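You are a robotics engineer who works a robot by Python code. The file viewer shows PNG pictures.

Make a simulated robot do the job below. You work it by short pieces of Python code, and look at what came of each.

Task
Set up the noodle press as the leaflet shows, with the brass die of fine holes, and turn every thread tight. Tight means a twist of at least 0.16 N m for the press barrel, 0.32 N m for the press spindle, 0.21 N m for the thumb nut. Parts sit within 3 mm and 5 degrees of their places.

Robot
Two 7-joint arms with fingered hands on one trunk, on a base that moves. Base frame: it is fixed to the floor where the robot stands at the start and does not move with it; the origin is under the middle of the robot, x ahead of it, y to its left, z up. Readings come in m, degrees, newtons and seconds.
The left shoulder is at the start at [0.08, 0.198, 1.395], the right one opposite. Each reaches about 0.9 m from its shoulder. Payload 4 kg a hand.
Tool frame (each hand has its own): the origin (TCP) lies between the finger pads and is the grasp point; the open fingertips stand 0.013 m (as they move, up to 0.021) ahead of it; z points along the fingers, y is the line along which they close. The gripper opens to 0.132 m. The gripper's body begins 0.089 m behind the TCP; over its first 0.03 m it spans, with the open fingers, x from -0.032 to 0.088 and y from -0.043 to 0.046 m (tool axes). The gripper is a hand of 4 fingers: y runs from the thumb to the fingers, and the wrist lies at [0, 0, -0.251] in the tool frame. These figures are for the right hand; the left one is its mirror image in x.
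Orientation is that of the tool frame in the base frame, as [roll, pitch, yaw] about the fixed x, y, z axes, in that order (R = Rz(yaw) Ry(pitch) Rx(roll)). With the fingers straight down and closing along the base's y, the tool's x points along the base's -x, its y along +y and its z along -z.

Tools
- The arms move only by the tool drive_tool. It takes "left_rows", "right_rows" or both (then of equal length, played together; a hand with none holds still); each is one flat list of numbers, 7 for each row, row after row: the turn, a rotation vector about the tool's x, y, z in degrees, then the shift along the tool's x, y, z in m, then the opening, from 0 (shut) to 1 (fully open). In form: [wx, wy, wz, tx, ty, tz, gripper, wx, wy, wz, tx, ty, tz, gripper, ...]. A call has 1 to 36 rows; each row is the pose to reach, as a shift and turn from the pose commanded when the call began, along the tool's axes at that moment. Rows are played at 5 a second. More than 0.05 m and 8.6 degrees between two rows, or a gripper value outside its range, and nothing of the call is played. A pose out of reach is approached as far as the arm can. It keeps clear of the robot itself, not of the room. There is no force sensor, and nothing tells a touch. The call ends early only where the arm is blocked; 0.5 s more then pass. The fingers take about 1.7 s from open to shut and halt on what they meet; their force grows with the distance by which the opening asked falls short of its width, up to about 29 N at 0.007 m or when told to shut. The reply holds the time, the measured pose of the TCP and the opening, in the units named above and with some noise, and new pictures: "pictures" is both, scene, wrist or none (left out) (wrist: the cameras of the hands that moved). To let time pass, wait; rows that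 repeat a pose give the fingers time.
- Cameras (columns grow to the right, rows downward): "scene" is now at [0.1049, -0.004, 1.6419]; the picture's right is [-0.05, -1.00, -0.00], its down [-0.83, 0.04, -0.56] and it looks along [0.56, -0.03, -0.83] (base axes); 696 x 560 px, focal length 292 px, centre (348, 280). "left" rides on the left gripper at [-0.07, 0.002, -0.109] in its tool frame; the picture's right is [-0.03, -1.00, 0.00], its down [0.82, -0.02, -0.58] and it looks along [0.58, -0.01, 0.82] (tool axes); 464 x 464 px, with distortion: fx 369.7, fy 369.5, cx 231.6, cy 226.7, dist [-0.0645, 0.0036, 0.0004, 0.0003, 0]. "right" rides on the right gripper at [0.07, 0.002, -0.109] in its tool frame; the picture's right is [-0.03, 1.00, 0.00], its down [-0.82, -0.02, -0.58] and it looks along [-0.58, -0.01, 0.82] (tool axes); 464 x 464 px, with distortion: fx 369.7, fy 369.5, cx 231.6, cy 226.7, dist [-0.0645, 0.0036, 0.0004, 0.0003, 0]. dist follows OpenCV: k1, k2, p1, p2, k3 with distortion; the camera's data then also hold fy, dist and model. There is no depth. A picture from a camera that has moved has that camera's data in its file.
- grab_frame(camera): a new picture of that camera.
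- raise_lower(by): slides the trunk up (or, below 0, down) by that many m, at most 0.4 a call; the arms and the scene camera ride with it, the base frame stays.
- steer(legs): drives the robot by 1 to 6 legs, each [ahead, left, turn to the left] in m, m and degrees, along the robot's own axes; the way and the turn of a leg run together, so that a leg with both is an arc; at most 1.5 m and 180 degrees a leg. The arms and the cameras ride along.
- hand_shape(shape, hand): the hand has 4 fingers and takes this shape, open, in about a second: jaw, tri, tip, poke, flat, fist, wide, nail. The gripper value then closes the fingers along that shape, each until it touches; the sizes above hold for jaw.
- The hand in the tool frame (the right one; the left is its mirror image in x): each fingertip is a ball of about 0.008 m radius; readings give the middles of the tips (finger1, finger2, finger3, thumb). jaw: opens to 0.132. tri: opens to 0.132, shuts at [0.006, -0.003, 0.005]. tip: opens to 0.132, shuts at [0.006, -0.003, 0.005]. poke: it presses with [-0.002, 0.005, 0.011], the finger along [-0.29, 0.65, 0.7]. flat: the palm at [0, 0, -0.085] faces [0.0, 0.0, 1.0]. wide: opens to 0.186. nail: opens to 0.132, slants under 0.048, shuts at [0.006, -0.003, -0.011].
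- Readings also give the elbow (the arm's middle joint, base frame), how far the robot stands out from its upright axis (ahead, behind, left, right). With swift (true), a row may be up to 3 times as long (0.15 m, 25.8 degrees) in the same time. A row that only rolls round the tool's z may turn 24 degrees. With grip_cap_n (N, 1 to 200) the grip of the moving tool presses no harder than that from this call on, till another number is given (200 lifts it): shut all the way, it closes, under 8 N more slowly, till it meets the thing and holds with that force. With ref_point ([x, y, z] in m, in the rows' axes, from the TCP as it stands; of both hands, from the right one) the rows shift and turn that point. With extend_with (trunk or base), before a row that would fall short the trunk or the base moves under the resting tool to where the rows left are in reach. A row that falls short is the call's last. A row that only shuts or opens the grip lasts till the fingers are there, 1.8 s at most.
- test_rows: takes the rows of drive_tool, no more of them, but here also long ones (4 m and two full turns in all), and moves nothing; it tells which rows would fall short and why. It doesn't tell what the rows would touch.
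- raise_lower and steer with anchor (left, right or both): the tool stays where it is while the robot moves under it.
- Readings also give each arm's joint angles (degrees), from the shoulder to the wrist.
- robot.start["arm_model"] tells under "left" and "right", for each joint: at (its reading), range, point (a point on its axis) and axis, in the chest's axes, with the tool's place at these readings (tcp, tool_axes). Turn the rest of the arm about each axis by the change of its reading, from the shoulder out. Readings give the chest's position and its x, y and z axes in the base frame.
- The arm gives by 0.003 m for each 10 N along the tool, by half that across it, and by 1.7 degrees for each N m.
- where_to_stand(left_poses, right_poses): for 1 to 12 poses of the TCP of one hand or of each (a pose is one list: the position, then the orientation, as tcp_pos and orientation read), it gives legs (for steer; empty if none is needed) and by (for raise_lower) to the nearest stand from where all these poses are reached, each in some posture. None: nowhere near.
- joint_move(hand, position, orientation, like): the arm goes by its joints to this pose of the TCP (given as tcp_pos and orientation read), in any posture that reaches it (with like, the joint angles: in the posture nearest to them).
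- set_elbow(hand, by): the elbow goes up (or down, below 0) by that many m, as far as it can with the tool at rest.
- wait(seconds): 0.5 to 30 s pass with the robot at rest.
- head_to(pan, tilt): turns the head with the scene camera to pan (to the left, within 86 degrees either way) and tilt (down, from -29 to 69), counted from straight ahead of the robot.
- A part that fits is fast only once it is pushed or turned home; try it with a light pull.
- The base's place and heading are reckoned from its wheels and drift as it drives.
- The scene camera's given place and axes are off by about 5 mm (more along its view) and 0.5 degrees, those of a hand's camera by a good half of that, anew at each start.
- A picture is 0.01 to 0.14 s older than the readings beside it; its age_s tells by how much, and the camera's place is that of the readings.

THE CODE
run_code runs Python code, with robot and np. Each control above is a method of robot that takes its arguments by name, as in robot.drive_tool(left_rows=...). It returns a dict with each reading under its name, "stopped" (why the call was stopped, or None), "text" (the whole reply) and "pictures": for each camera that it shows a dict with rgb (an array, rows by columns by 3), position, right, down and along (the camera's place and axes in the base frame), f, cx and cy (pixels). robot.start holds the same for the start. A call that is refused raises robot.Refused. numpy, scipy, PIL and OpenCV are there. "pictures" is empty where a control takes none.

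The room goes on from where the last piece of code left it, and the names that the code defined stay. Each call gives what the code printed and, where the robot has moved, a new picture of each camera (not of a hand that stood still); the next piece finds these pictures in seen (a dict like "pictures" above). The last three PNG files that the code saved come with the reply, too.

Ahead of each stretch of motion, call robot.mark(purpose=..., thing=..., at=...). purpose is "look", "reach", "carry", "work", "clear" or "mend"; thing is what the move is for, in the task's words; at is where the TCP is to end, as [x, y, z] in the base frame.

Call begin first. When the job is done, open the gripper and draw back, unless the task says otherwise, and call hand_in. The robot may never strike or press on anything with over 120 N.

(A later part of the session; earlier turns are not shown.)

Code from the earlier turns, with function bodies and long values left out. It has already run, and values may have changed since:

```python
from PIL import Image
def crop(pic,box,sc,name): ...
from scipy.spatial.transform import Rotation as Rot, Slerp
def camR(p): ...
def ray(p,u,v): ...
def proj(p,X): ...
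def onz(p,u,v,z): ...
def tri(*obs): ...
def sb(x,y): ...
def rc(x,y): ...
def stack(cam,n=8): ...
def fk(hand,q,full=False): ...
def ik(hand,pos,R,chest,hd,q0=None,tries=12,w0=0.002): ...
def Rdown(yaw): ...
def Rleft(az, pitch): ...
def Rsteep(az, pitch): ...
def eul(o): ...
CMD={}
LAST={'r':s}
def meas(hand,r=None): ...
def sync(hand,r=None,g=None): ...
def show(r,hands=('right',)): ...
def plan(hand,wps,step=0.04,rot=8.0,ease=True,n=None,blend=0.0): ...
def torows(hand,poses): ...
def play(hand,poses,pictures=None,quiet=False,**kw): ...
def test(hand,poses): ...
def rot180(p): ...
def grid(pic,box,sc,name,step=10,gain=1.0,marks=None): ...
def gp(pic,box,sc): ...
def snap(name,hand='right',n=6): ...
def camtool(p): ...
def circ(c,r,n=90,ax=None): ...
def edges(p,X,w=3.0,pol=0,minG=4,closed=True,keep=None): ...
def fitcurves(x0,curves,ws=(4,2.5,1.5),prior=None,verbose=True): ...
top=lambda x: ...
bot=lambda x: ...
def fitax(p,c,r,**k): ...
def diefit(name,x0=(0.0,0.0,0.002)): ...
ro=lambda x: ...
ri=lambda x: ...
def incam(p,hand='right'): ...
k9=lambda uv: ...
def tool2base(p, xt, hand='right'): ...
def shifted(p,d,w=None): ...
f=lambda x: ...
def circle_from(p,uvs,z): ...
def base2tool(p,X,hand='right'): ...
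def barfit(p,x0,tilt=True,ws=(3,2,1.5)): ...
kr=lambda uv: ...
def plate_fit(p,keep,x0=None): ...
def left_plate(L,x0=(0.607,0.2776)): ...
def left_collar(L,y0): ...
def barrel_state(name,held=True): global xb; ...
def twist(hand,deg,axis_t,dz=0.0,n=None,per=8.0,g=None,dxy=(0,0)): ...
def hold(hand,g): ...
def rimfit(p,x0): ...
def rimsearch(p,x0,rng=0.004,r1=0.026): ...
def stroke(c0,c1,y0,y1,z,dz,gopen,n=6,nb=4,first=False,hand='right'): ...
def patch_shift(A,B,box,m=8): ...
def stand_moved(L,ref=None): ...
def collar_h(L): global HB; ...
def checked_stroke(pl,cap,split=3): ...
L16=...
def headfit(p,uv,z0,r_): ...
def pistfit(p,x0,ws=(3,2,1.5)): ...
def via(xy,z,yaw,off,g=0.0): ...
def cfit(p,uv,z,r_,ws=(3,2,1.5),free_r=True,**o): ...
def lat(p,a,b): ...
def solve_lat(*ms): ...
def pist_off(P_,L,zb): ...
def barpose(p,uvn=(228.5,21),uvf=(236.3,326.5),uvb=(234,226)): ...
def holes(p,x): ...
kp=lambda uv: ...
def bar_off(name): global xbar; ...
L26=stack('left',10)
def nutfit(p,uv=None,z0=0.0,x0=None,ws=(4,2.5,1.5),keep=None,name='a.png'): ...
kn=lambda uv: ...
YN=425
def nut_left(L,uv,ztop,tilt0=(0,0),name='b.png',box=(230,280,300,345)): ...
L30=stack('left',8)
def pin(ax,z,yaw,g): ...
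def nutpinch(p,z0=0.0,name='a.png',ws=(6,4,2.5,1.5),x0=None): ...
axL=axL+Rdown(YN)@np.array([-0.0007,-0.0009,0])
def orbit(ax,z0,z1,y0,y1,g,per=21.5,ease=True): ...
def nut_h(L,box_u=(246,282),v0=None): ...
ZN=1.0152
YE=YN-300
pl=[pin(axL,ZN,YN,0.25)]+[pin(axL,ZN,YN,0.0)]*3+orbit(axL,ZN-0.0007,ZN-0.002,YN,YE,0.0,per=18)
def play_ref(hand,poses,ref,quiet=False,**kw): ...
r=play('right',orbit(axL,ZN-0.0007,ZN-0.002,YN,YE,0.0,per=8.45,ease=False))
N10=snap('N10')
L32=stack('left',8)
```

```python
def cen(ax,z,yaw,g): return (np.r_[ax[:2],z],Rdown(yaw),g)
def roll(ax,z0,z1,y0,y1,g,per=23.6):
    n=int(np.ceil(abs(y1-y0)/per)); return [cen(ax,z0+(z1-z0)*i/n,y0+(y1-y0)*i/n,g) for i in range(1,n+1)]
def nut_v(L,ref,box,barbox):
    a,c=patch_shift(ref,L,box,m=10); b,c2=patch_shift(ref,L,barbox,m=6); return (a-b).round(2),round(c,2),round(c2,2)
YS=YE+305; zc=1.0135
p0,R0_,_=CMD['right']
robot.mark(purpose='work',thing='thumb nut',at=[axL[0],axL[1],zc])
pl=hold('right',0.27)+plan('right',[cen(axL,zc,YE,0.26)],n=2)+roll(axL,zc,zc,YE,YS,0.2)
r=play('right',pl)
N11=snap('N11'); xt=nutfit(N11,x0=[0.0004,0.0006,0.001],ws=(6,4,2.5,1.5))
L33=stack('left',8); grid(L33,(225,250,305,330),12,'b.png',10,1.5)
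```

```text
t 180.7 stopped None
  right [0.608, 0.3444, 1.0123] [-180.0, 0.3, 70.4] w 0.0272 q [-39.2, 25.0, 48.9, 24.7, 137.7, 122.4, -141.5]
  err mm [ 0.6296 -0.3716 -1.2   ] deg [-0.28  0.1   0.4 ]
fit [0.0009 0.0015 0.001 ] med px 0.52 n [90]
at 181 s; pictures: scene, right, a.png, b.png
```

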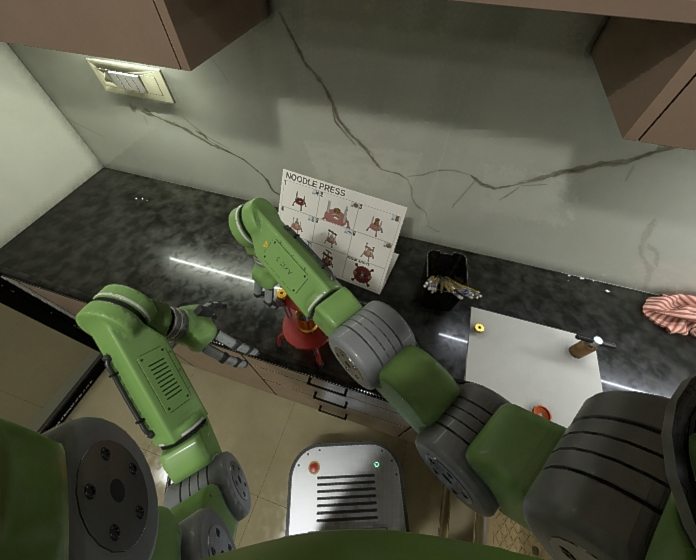

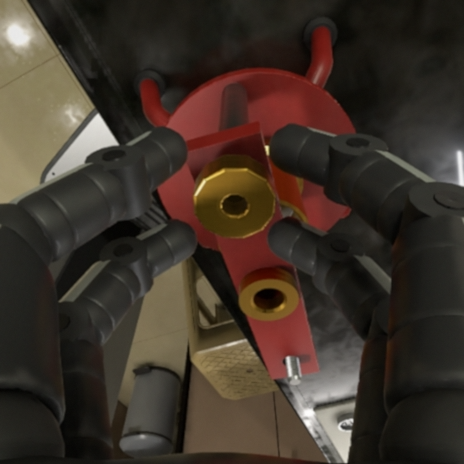

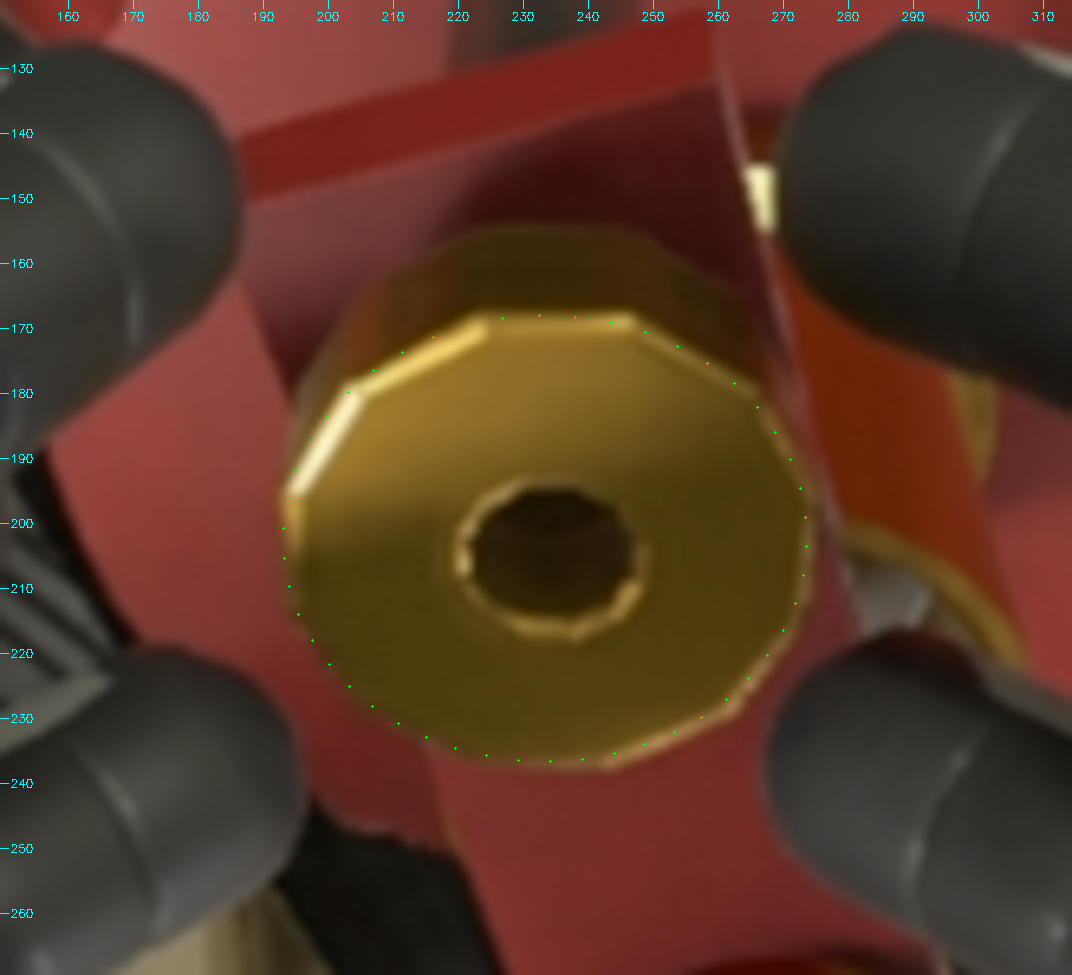

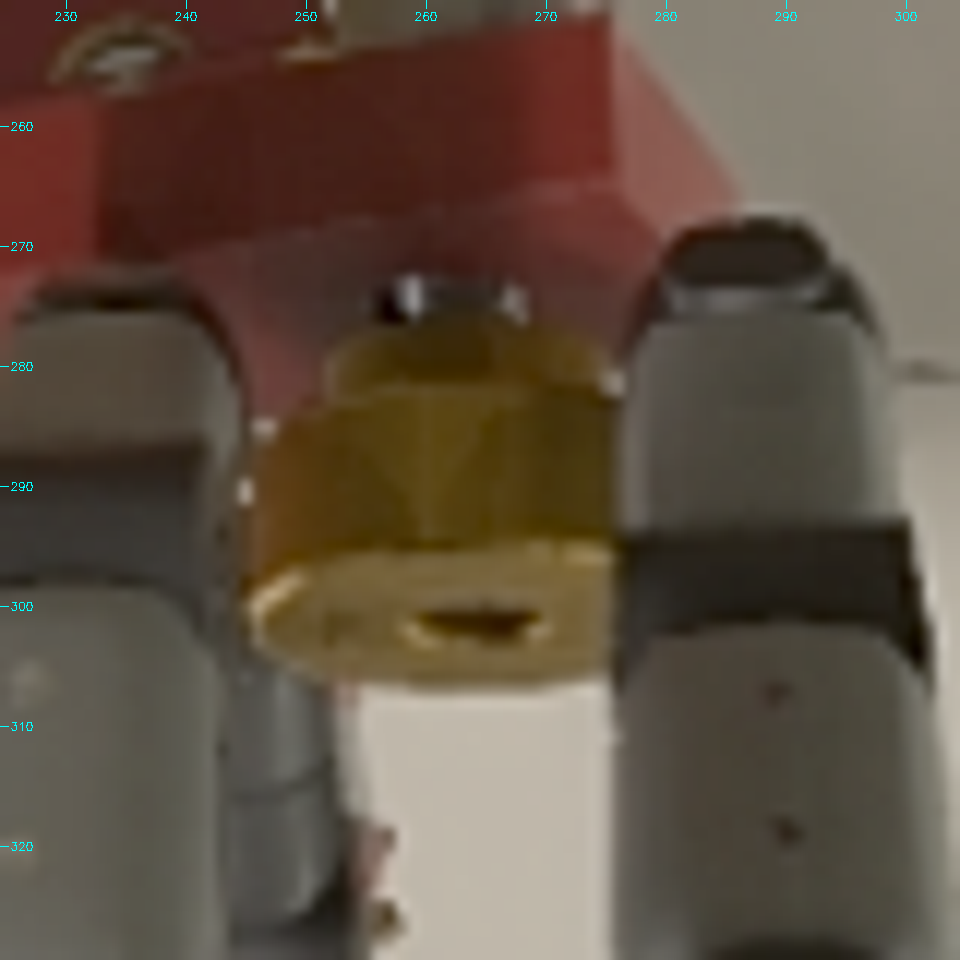

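```python
def hole_v(L,uv0):
    z=1.01; c=onz(L,*uv0,z)
    x=fitcurves([0,0],[(L,lambda x:circ(c+[0.4*x[0],0.92*x[0],x[1]],0.0040,30),dict(pol=1)),(L,lambda x:circ(c+[0.4*x[0],0.92*x[0],x[1]-0.0004],0.0135,80),dict(keep=lambda uv:abs(uv[:,0]-uv[:,0].mean())<9))],ws=(2.5,1.5,1.2),verbose=False)
    uv=proj(L,c+[0.4*x[0],0.92*x[0],x[1]]); f,_=patch_shift(L26,L,(216,36,252,100),m=12)
    return (uv-f).round(2)
print(hole_v(L30,(264,303)),hole_v(L32,(264,301.3)),hole_v(L33,(264,301.3)))
ax2=axL+Rdown(YS)@np.array([0.0002,0.0006,0])
robot.mark(purpose='work',thing='thumb nut',at=[ax2[0],ax2[1],zc-0.0013])
r=play('right',[cen(ax2,zc,YS,0.005)]*2+roll(ax2,zc,zc-0.0013,YS,YE,0.005),grip_cap_n=7); print(r['right_fingertips'])
N12=snap('N12'); L34=stack('left',8); stand_moved(L34,L16); print(hole_v(L34,(264,299.5)))
grid(L34,(225,250,305,330),12,'b.png',10,1.5); grid(N12,(150,120,315,270),6.5,'a.png',10,1.1)
```

```text
[264.56 302.98] [264.02 301.4 ] [264.7  301.74]
t 185.0 stopped None
  right [0.6091, 0.3434, 1.0112] [-179.8, -0.2, 124.9] w 0.0 q [-39.0, 37.3, 9.2, 62.9, 125.4, 141.1, 151.3]
  err mm [ 1.0973 -1.3543 -1.    ] deg [ 0.05  0.28 -0.1 ]
[[0.0179, 0.0059, 0.0048], [-0.0178, 0.0051, 0.0052], [-0.0177, -0.0038, 0.0056], [0.0199, -0.0028, 0.0056]]
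   feet shift px [-0.44 -0.11] [-0.12  0.08] match 0.98
[261.42 300.44]
at 185 s; pictures: scene, right, b.png, a.png
```

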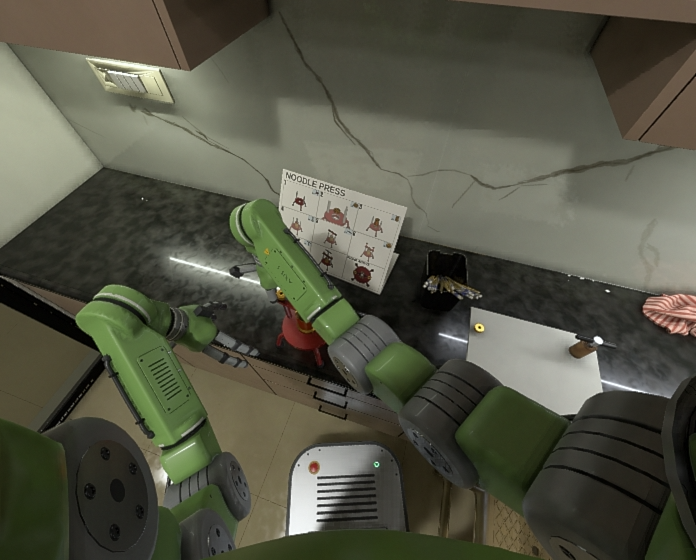

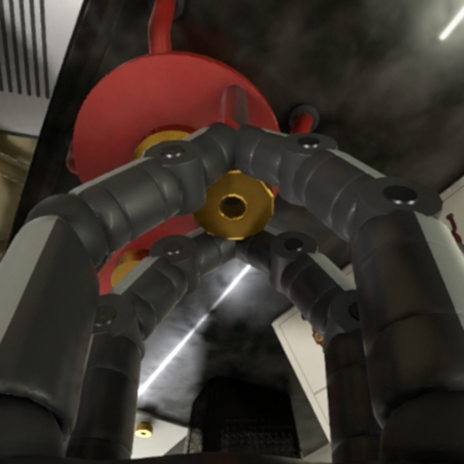

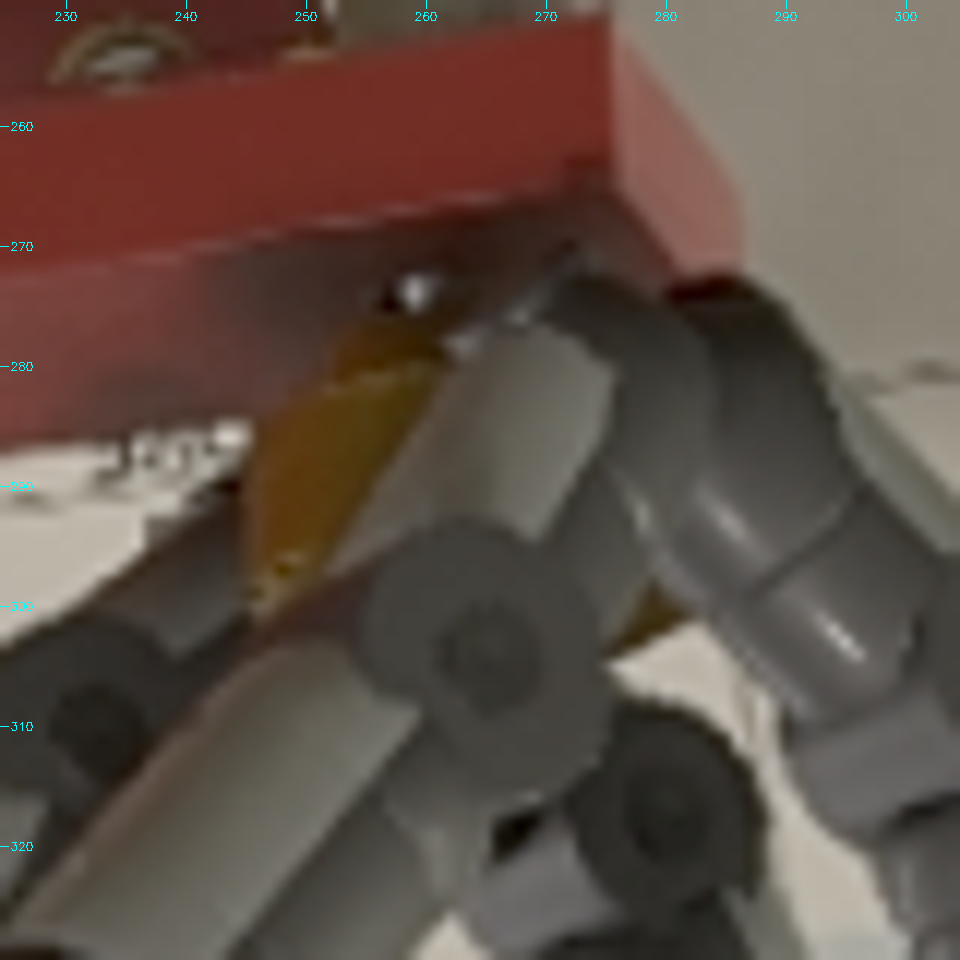

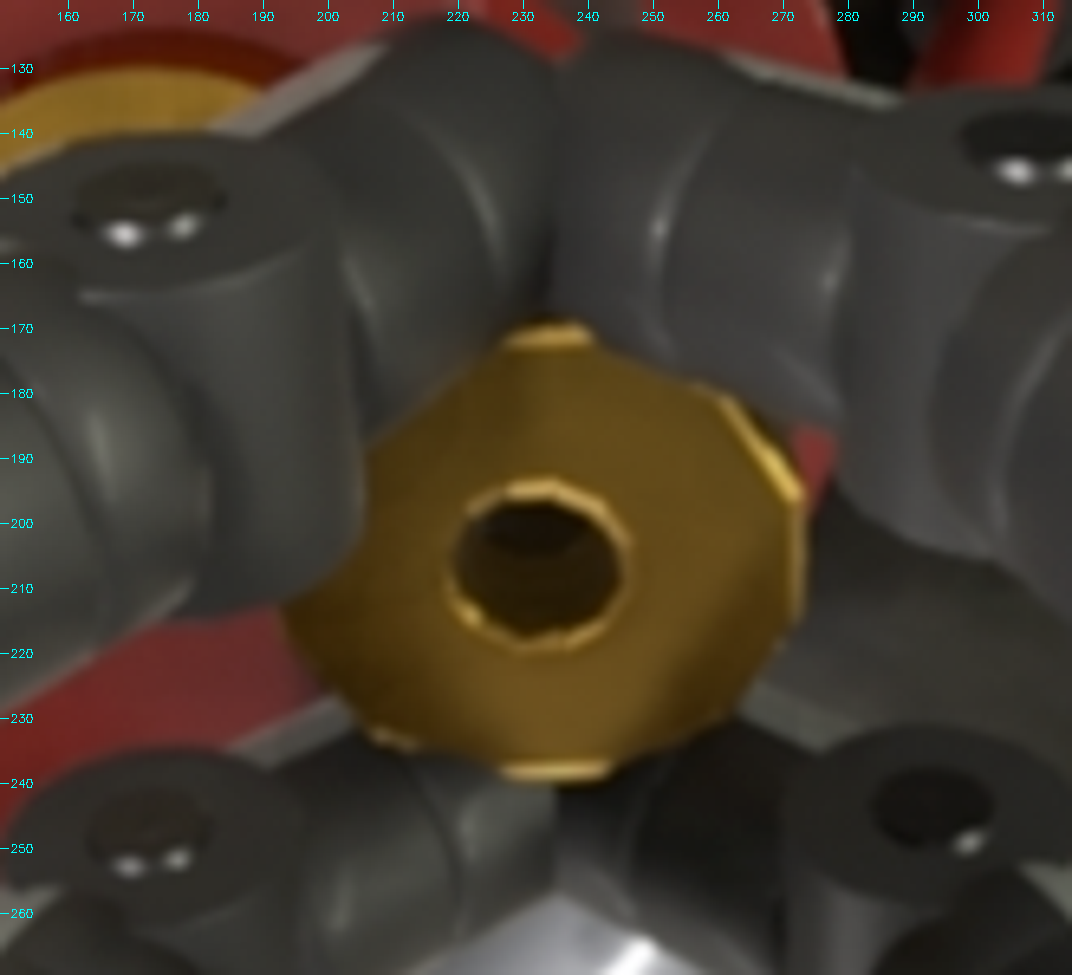

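```python
La=stack('left',6); Ra=stack('right',4); Sa=stack('scene',4)
Image.fromarray(La['rgb']).resize((928,928),Image.BICUBIC).save('a.png')
Image.fromarray(Ra['rgb']).resize((928,928),Image.BICUBIC).save('b.png')
Image.fromarray(Sa['rgb']).resize((1044,840),Image.BICUBIC).save('c.png')
print(stand_moved(La,L16))
print(LAST['r']['text'])
```

```text
feet shift px [-0.44 -0.12] [-0.12  0.09] match 0.98
0.44455224
time_s: 185.0
left_tcp_pos: [0.4641, 0.3936, 1.0302]
left_orientation: [-179.9, -25.2, -30.0]
left_gripper_width: 0.1318
left_shape: jaw
left_fingertips: [[-0.0185, 0.0737, 0.0051], [0.0184, 0.0746, 0.0055], [0.0179, -0.0742, 0.005], [-0.0185, -0.074, 0.0047]]
left_joint angles: [29.1, -23.4, 37.8, 111.2, 134.5, 163.6, -49.8]
left_elbow: [0.2003, 0.2349, 1.1098]
right_tcp_pos: [0.6091, 0.3434, 1.0112]
right_orientation: [-179.8, -0.2, 124.9]
right_gripper_width: 0.0
right_shape: tri
right_fingertips: [[0.0179, 0.0059, 0.0048], [-0.0178, 0.0051, 0.0052], [-0.0177, -0.0038, 0.0056], [0.0199, -0.0028, 0.0056]]
right_joint angles: [-39.0, 37.3, 9.2, 62.9, 125.4, 141.1, 151.3]
right_elbow: [0.4629, 0.0797, 1.197]
right joints allow a turn about the tool's z of: [20.0, -340.0]
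trunk travel left (down, up): [-0.826, 0.014]
robot x, y, heading: [0.1954, 0.0148, 21.7]
stands out: [0.561, 0.275, 0.389, 0.292]
chest position: [0.1955, 0.0164, 1.4178]
chest axes: [[0.9276, 0.3735, -0.0024], [-0.3735, 0.9276, -0.0011], [0.0018, 0.0019, 1.0]]
head pan, tilt: [-2.6, 55.8]
at 185 s; pictures: a.png, b.png, c.png
```

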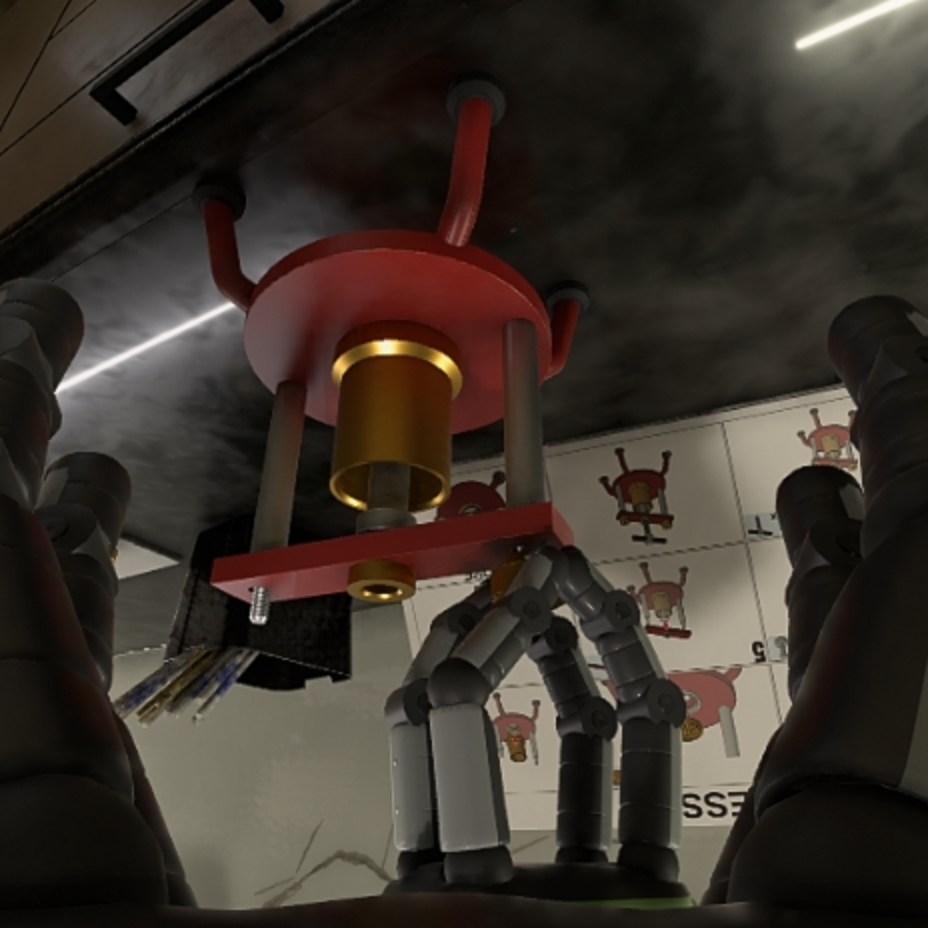

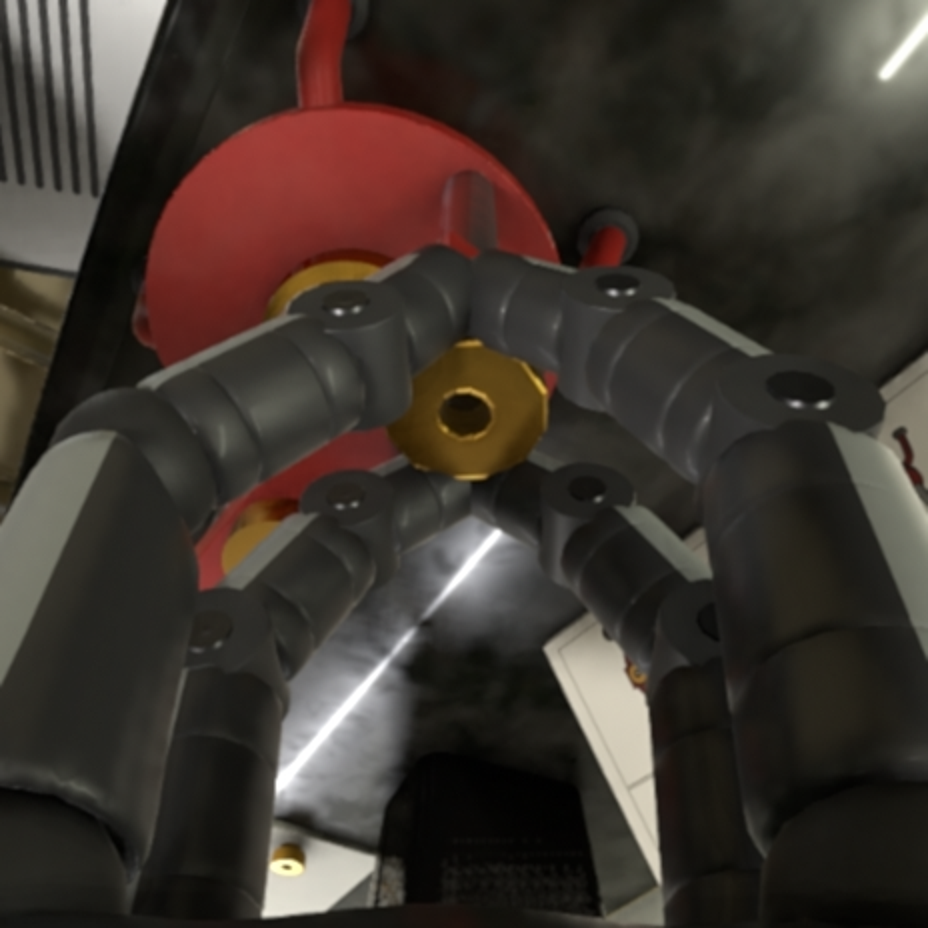

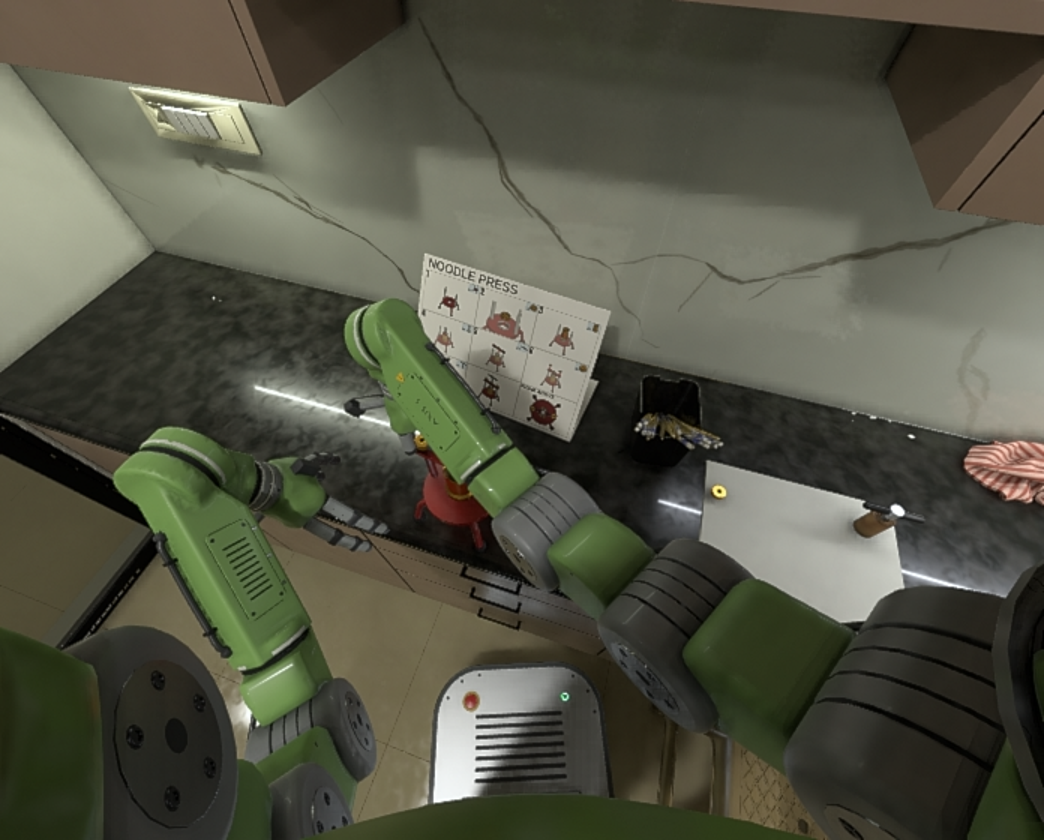

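```python
zc=1.0122
robot.mark(purpose='work',thing='thumb nut (wind back for next turn)',at=[float(ax2[0]),float(ax2[1]),zc])
r=play('right',hold('right',0.2)+roll(ax2,zc,zc,YE,YS,0.2))
La=stack('left',6); Ra=snap('nB3')
print(hole_v(La,(263,300)), stand_moved(La,L16))
grid(La,(225,250,305,330),11,'a.png',10,1.6)
grid(Ra,(170,140,300,270),7,'b.png',10,1.3)
```

```text
t 188.9 stopped None
  right [0.6086, 0.3436, 1.0115] [-179.9, 0.5, 70.2] w 0.0276 q [-39.1, 25.1, 47.9, 25.8, 137.3, 123.1, -141.9]
  err mm [ 0.5973 -1.1543 -0.7   ] deg [-0.44  0.26  0.2 ]
   feet shift px [-0.59 -0.2 ] [-0.19  0.08] match 0.97
[263.8  300.31] 0.5938121
at 189 s; pictures: scene, right, a.png, b.png
```

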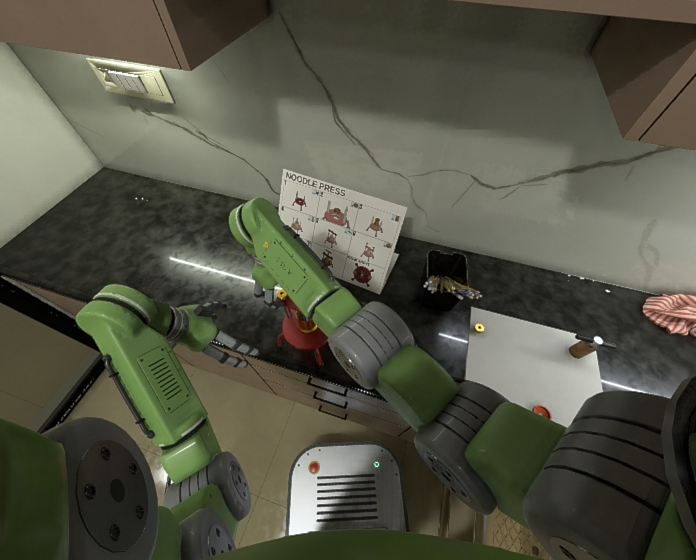

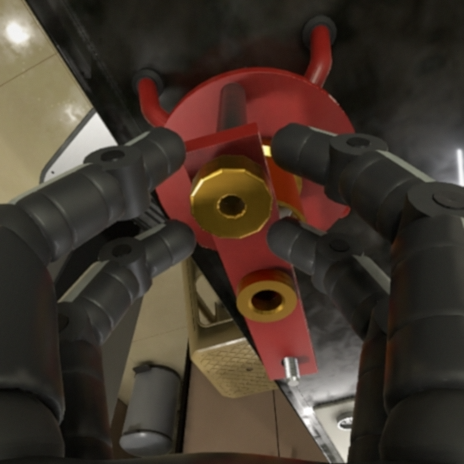

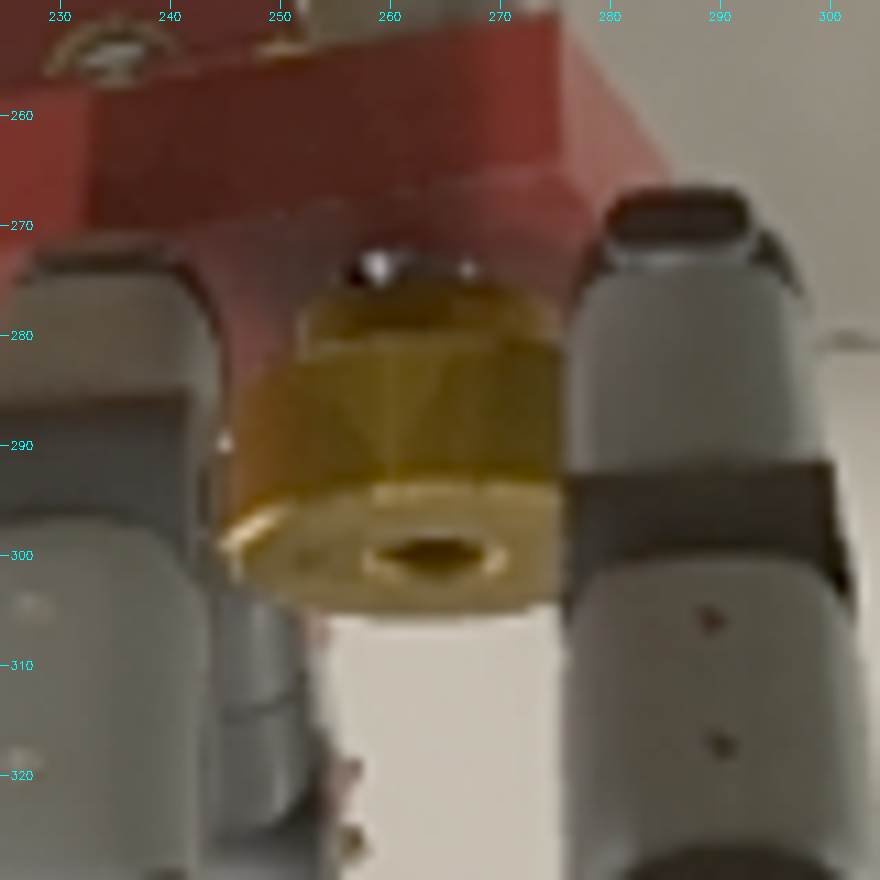

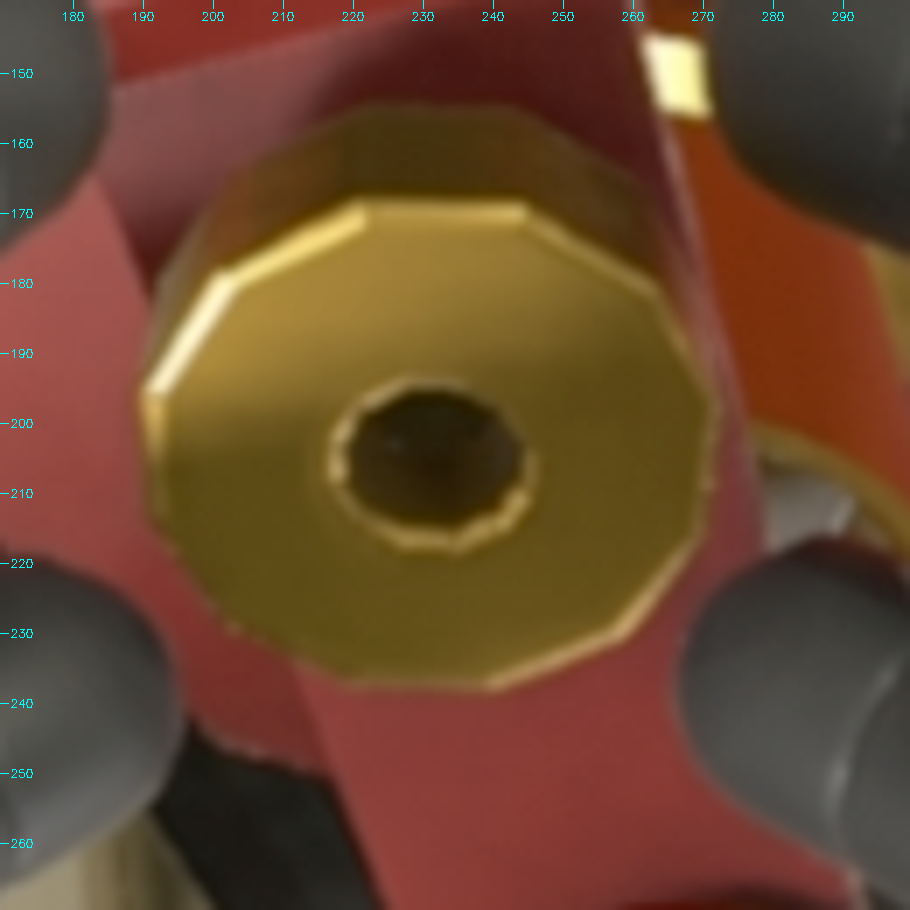

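```python
def stroke(ax,z0,dz,ys,ye,back=True,cap=7,gopen=0.2):
    robot.mark(purpose='work',thing='thumb nut (screw down)',at=[float(ax[0]),float(ax[1]),float(z0-dz)])
    r=play('right',[cen(ax,z0,ys,0.005)]+roll(ax,z0,z0-dz,ys,ye,0.005),grip_cap_n=cap,quiet=True)
    p,R=meas('right',r); e1=Rot.from_matrix(R@CMD['right'][1].T).as_rotvec(degrees=True)
    print(' end of stroke: yaw err %.2f'%e1[2],'j7',r['right_joint angles'][6],'tips',np.round(r['right_fingertips'],4).tolist())
    Pe=stack('right',3)
    if back:
        r=play('right',hold('right',gopen)+roll(ax,z0-dz,z0-dz,ye,ys,gopen),quiet=True)
    return Pe
Pe=stroke(ax2,zc,0.0011,YS,YE); zc-=0.0011
La=stack('left',6); Ra=snap('nB4')
print(hole_v(La,(263,299)), stand_moved(La,L16))
grid(La,(225,250,305,330),11,'a.png',10,1.6)
grid(Pe,(170,140,300,270),7,'b.png',10,1.3)
```

```text
end of stroke: yaw err -0.20 j7 151.8 tips [[0.0175, 0.0071, 0.0044], [-0.0183, 0.0072, 0.0051], [-0.0182, -0.0059, 0.0048], [0.0191, -0.0055, 0.0051]]
   feet shift px [-0.5  -0.17] [-0.09 -0.05] match 0.97
[264.17 298.85] 0.501943
at 197 s; pictures: scene, a.png, b.png
```

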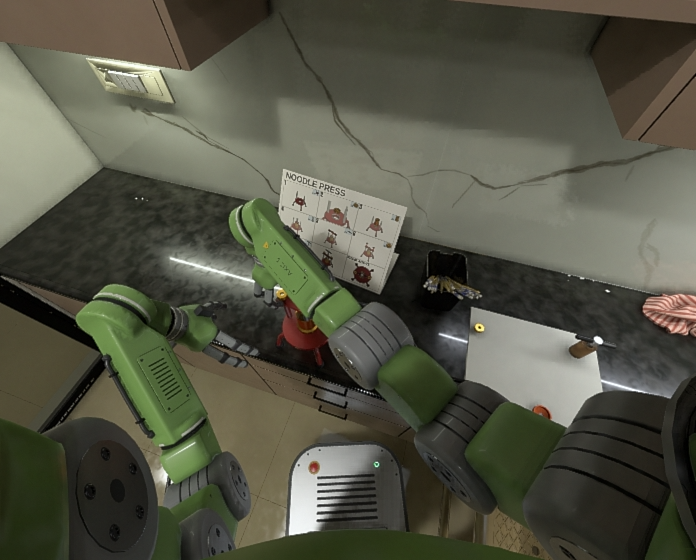

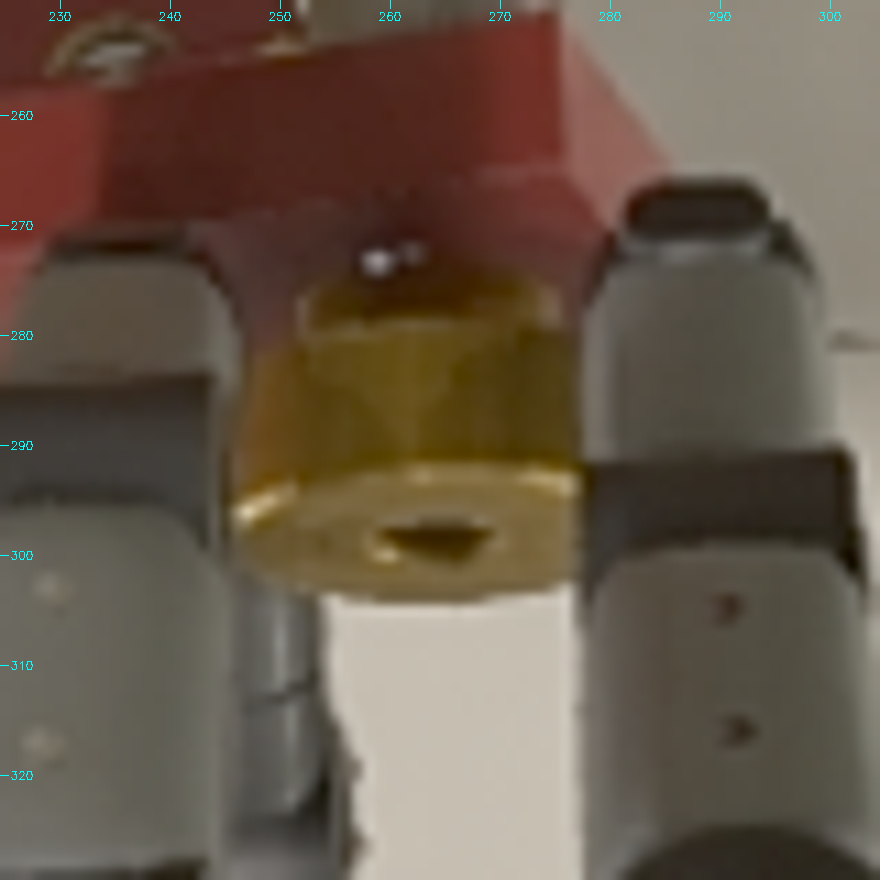

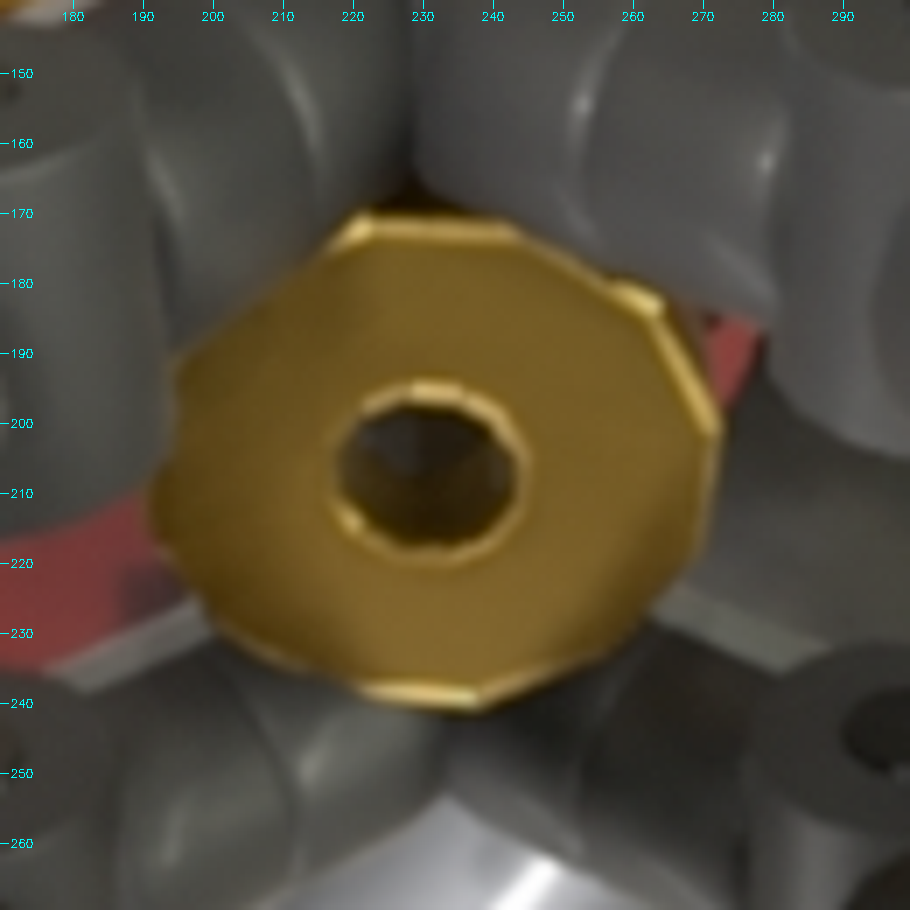

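```python
P0=Ra
Pe=stroke(ax2,zc,0.0011,YS,YE); zc-=0.0011
La=stack('left',6); Ra=snap('nB5')
print(hole_v(La,(264,297.5)), stand_moved(La,L16))
grid(La,(225,250,305,330),11,'a.png',10,2.0)
def pair(ps,box=(180,155,285,255),sc=5,name='b.png',gain=1.3):
    ims=[]
    for p in ps:
        grid(p,box,sc,'tmp_.png',10,gain); ims.append(np.array(Image.open('tmp_.png')))
    import os; os.remove('tmp_.png')
    Image.fromarray(np.hstack(ims)).save(name)
pair([P0,Pe,Ra])
```

```text
end of stroke: yaw err -0.10 j7 151.7 tips [[0.0183, 0.0061, 0.0052], [-0.0182, 0.0063, 0.0047], [-0.0179, -0.0068, 0.004], [0.0186, -0.0062, 0.0037]]
   feet shift px [-0.59 -0.2 ] [-0.2   0.09] match 0.97
[264.77 297.73] 0.5888202
at 206 s; pictures: scene, a.png, b.png
```

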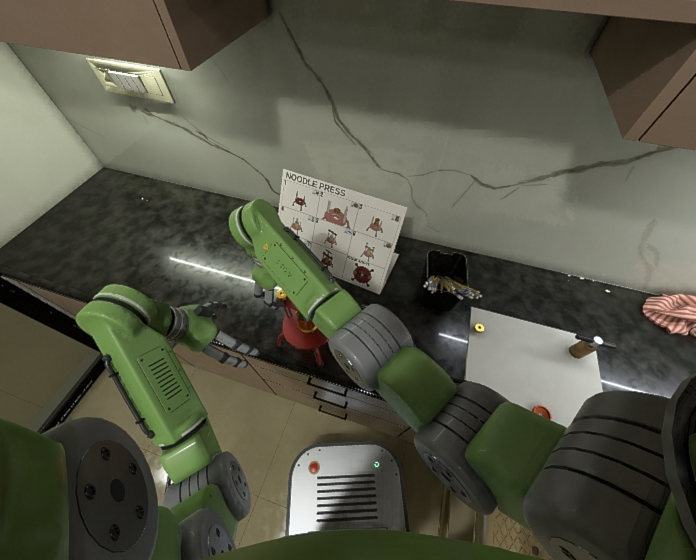

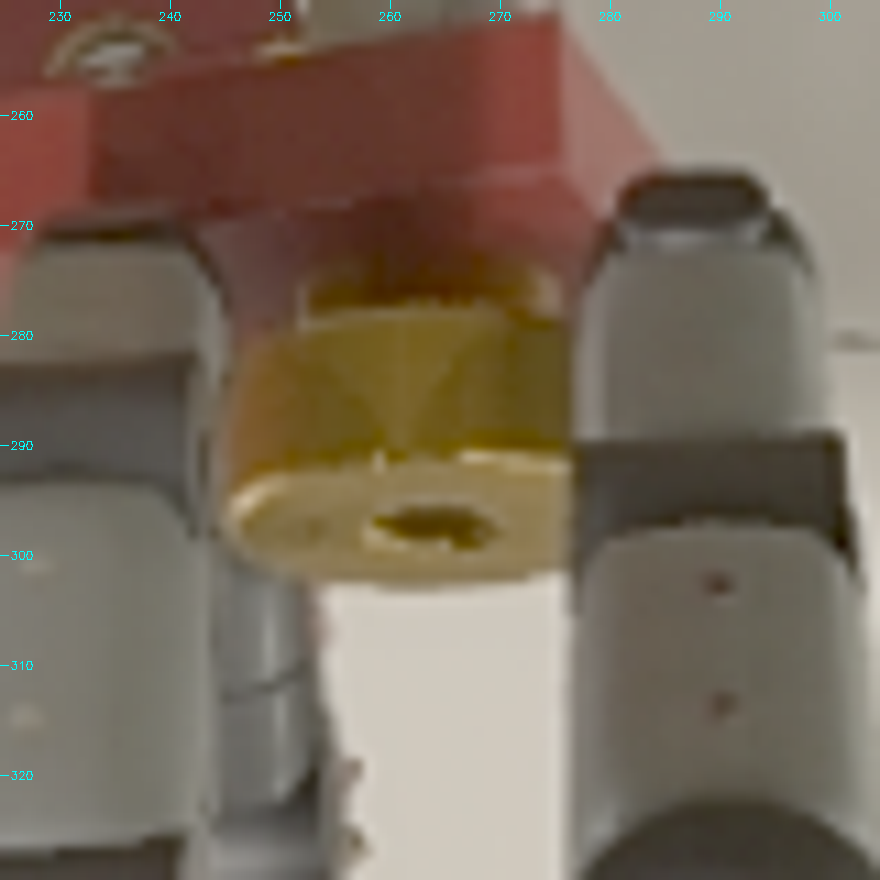

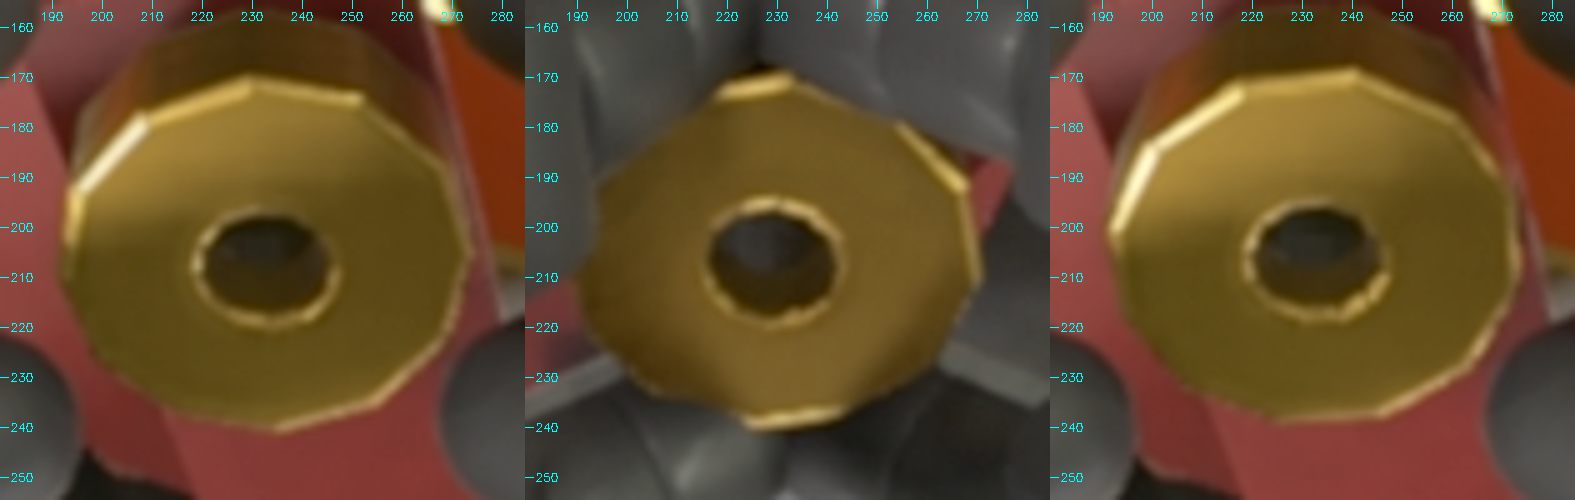

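```python
g=robot.grab_frame(camera='right'); print([k for k in g.keys()])
def yawerr(n=10):
    ys=[];js=[];fr=[]
    for i in range(n):
        g=robot.grab_frame(camera='right'); p=g['pictures']['right']; fr.append(p)
        if 'right_orientation' in g:
            R=eul(g['right_orientation']); ys.append(Rot.from_matrix(R@CMD['right'][1].T).as_rotvec(degrees=True)[2]); js.append(g['right_joint angles'][6])
        else:
            r_=np.array(p['right']); r0=CMD['right'][1]@np.array([-0.03,1.0,0.0]); ys.append(np.degrees(np.arctan2(r0[0]*r_[1]-r0[1]*r_[0],r0[:2]@r_[:2])))
    return np.array(ys),np.array(js),fr
ys,js,fr=yawerr(12); print(ys.round(2),ys.mean(),js)
```

```text
['stopped', 'text', 'taken', 'pictures']
[0.51 0.51 0.51 0.51 0.51 0.51 0.51 0.51 0.51 0.51 0.51 0.51] 0.5084941041152486 []
at 206 s; pictures: none, as the robot has not moved
```

```python
P0=Ra
robot.mark(purpose='work',thing='thumb nut (screw down)',at=[float(ax2[0]),float(ax2[1]),float(zc-0.0006)])
r=play('right',[cen(ax2,zc,YS,0.005)]+roll(ax2,zc,zc-0.0006,YS,YS-188,0.005),grip_cap_n=7); zc-=0.0006
print(np.round(r['right_fingertips'],4).tolist())
Pe=snap('nB6'); La=stack('left',4); print(stand_moved(La,L16))
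pair([P0,Pe])
grid(La,(225,250,305,330),11,'a.png',10,2.0)
```

```text
t 209.4 stopped None
  right [0.6079, 0.3451, 1.0092] [-179.9, -0.3, -118.2] w 0.0022 q [-39.2, 31.8, 23.0, 51.7, 129.1, 135.7, 38.4]
  err mm [-0.1027  0.3457 -0.2   ] deg [-0.31  0.05 -0.2 ]
[[0.0176, 0.0055, 0.0035], [-0.0181, 0.0061, 0.0043], [-0.0183, -0.0057, 0.0039], [0.0192, -0.0066, 0.004]]
   feet shift px [-0.88  0.52] [-0.5  -0.23] match 0.98
0.8795903
at 209 s; pictures: scene, right, b.png, a.png
```

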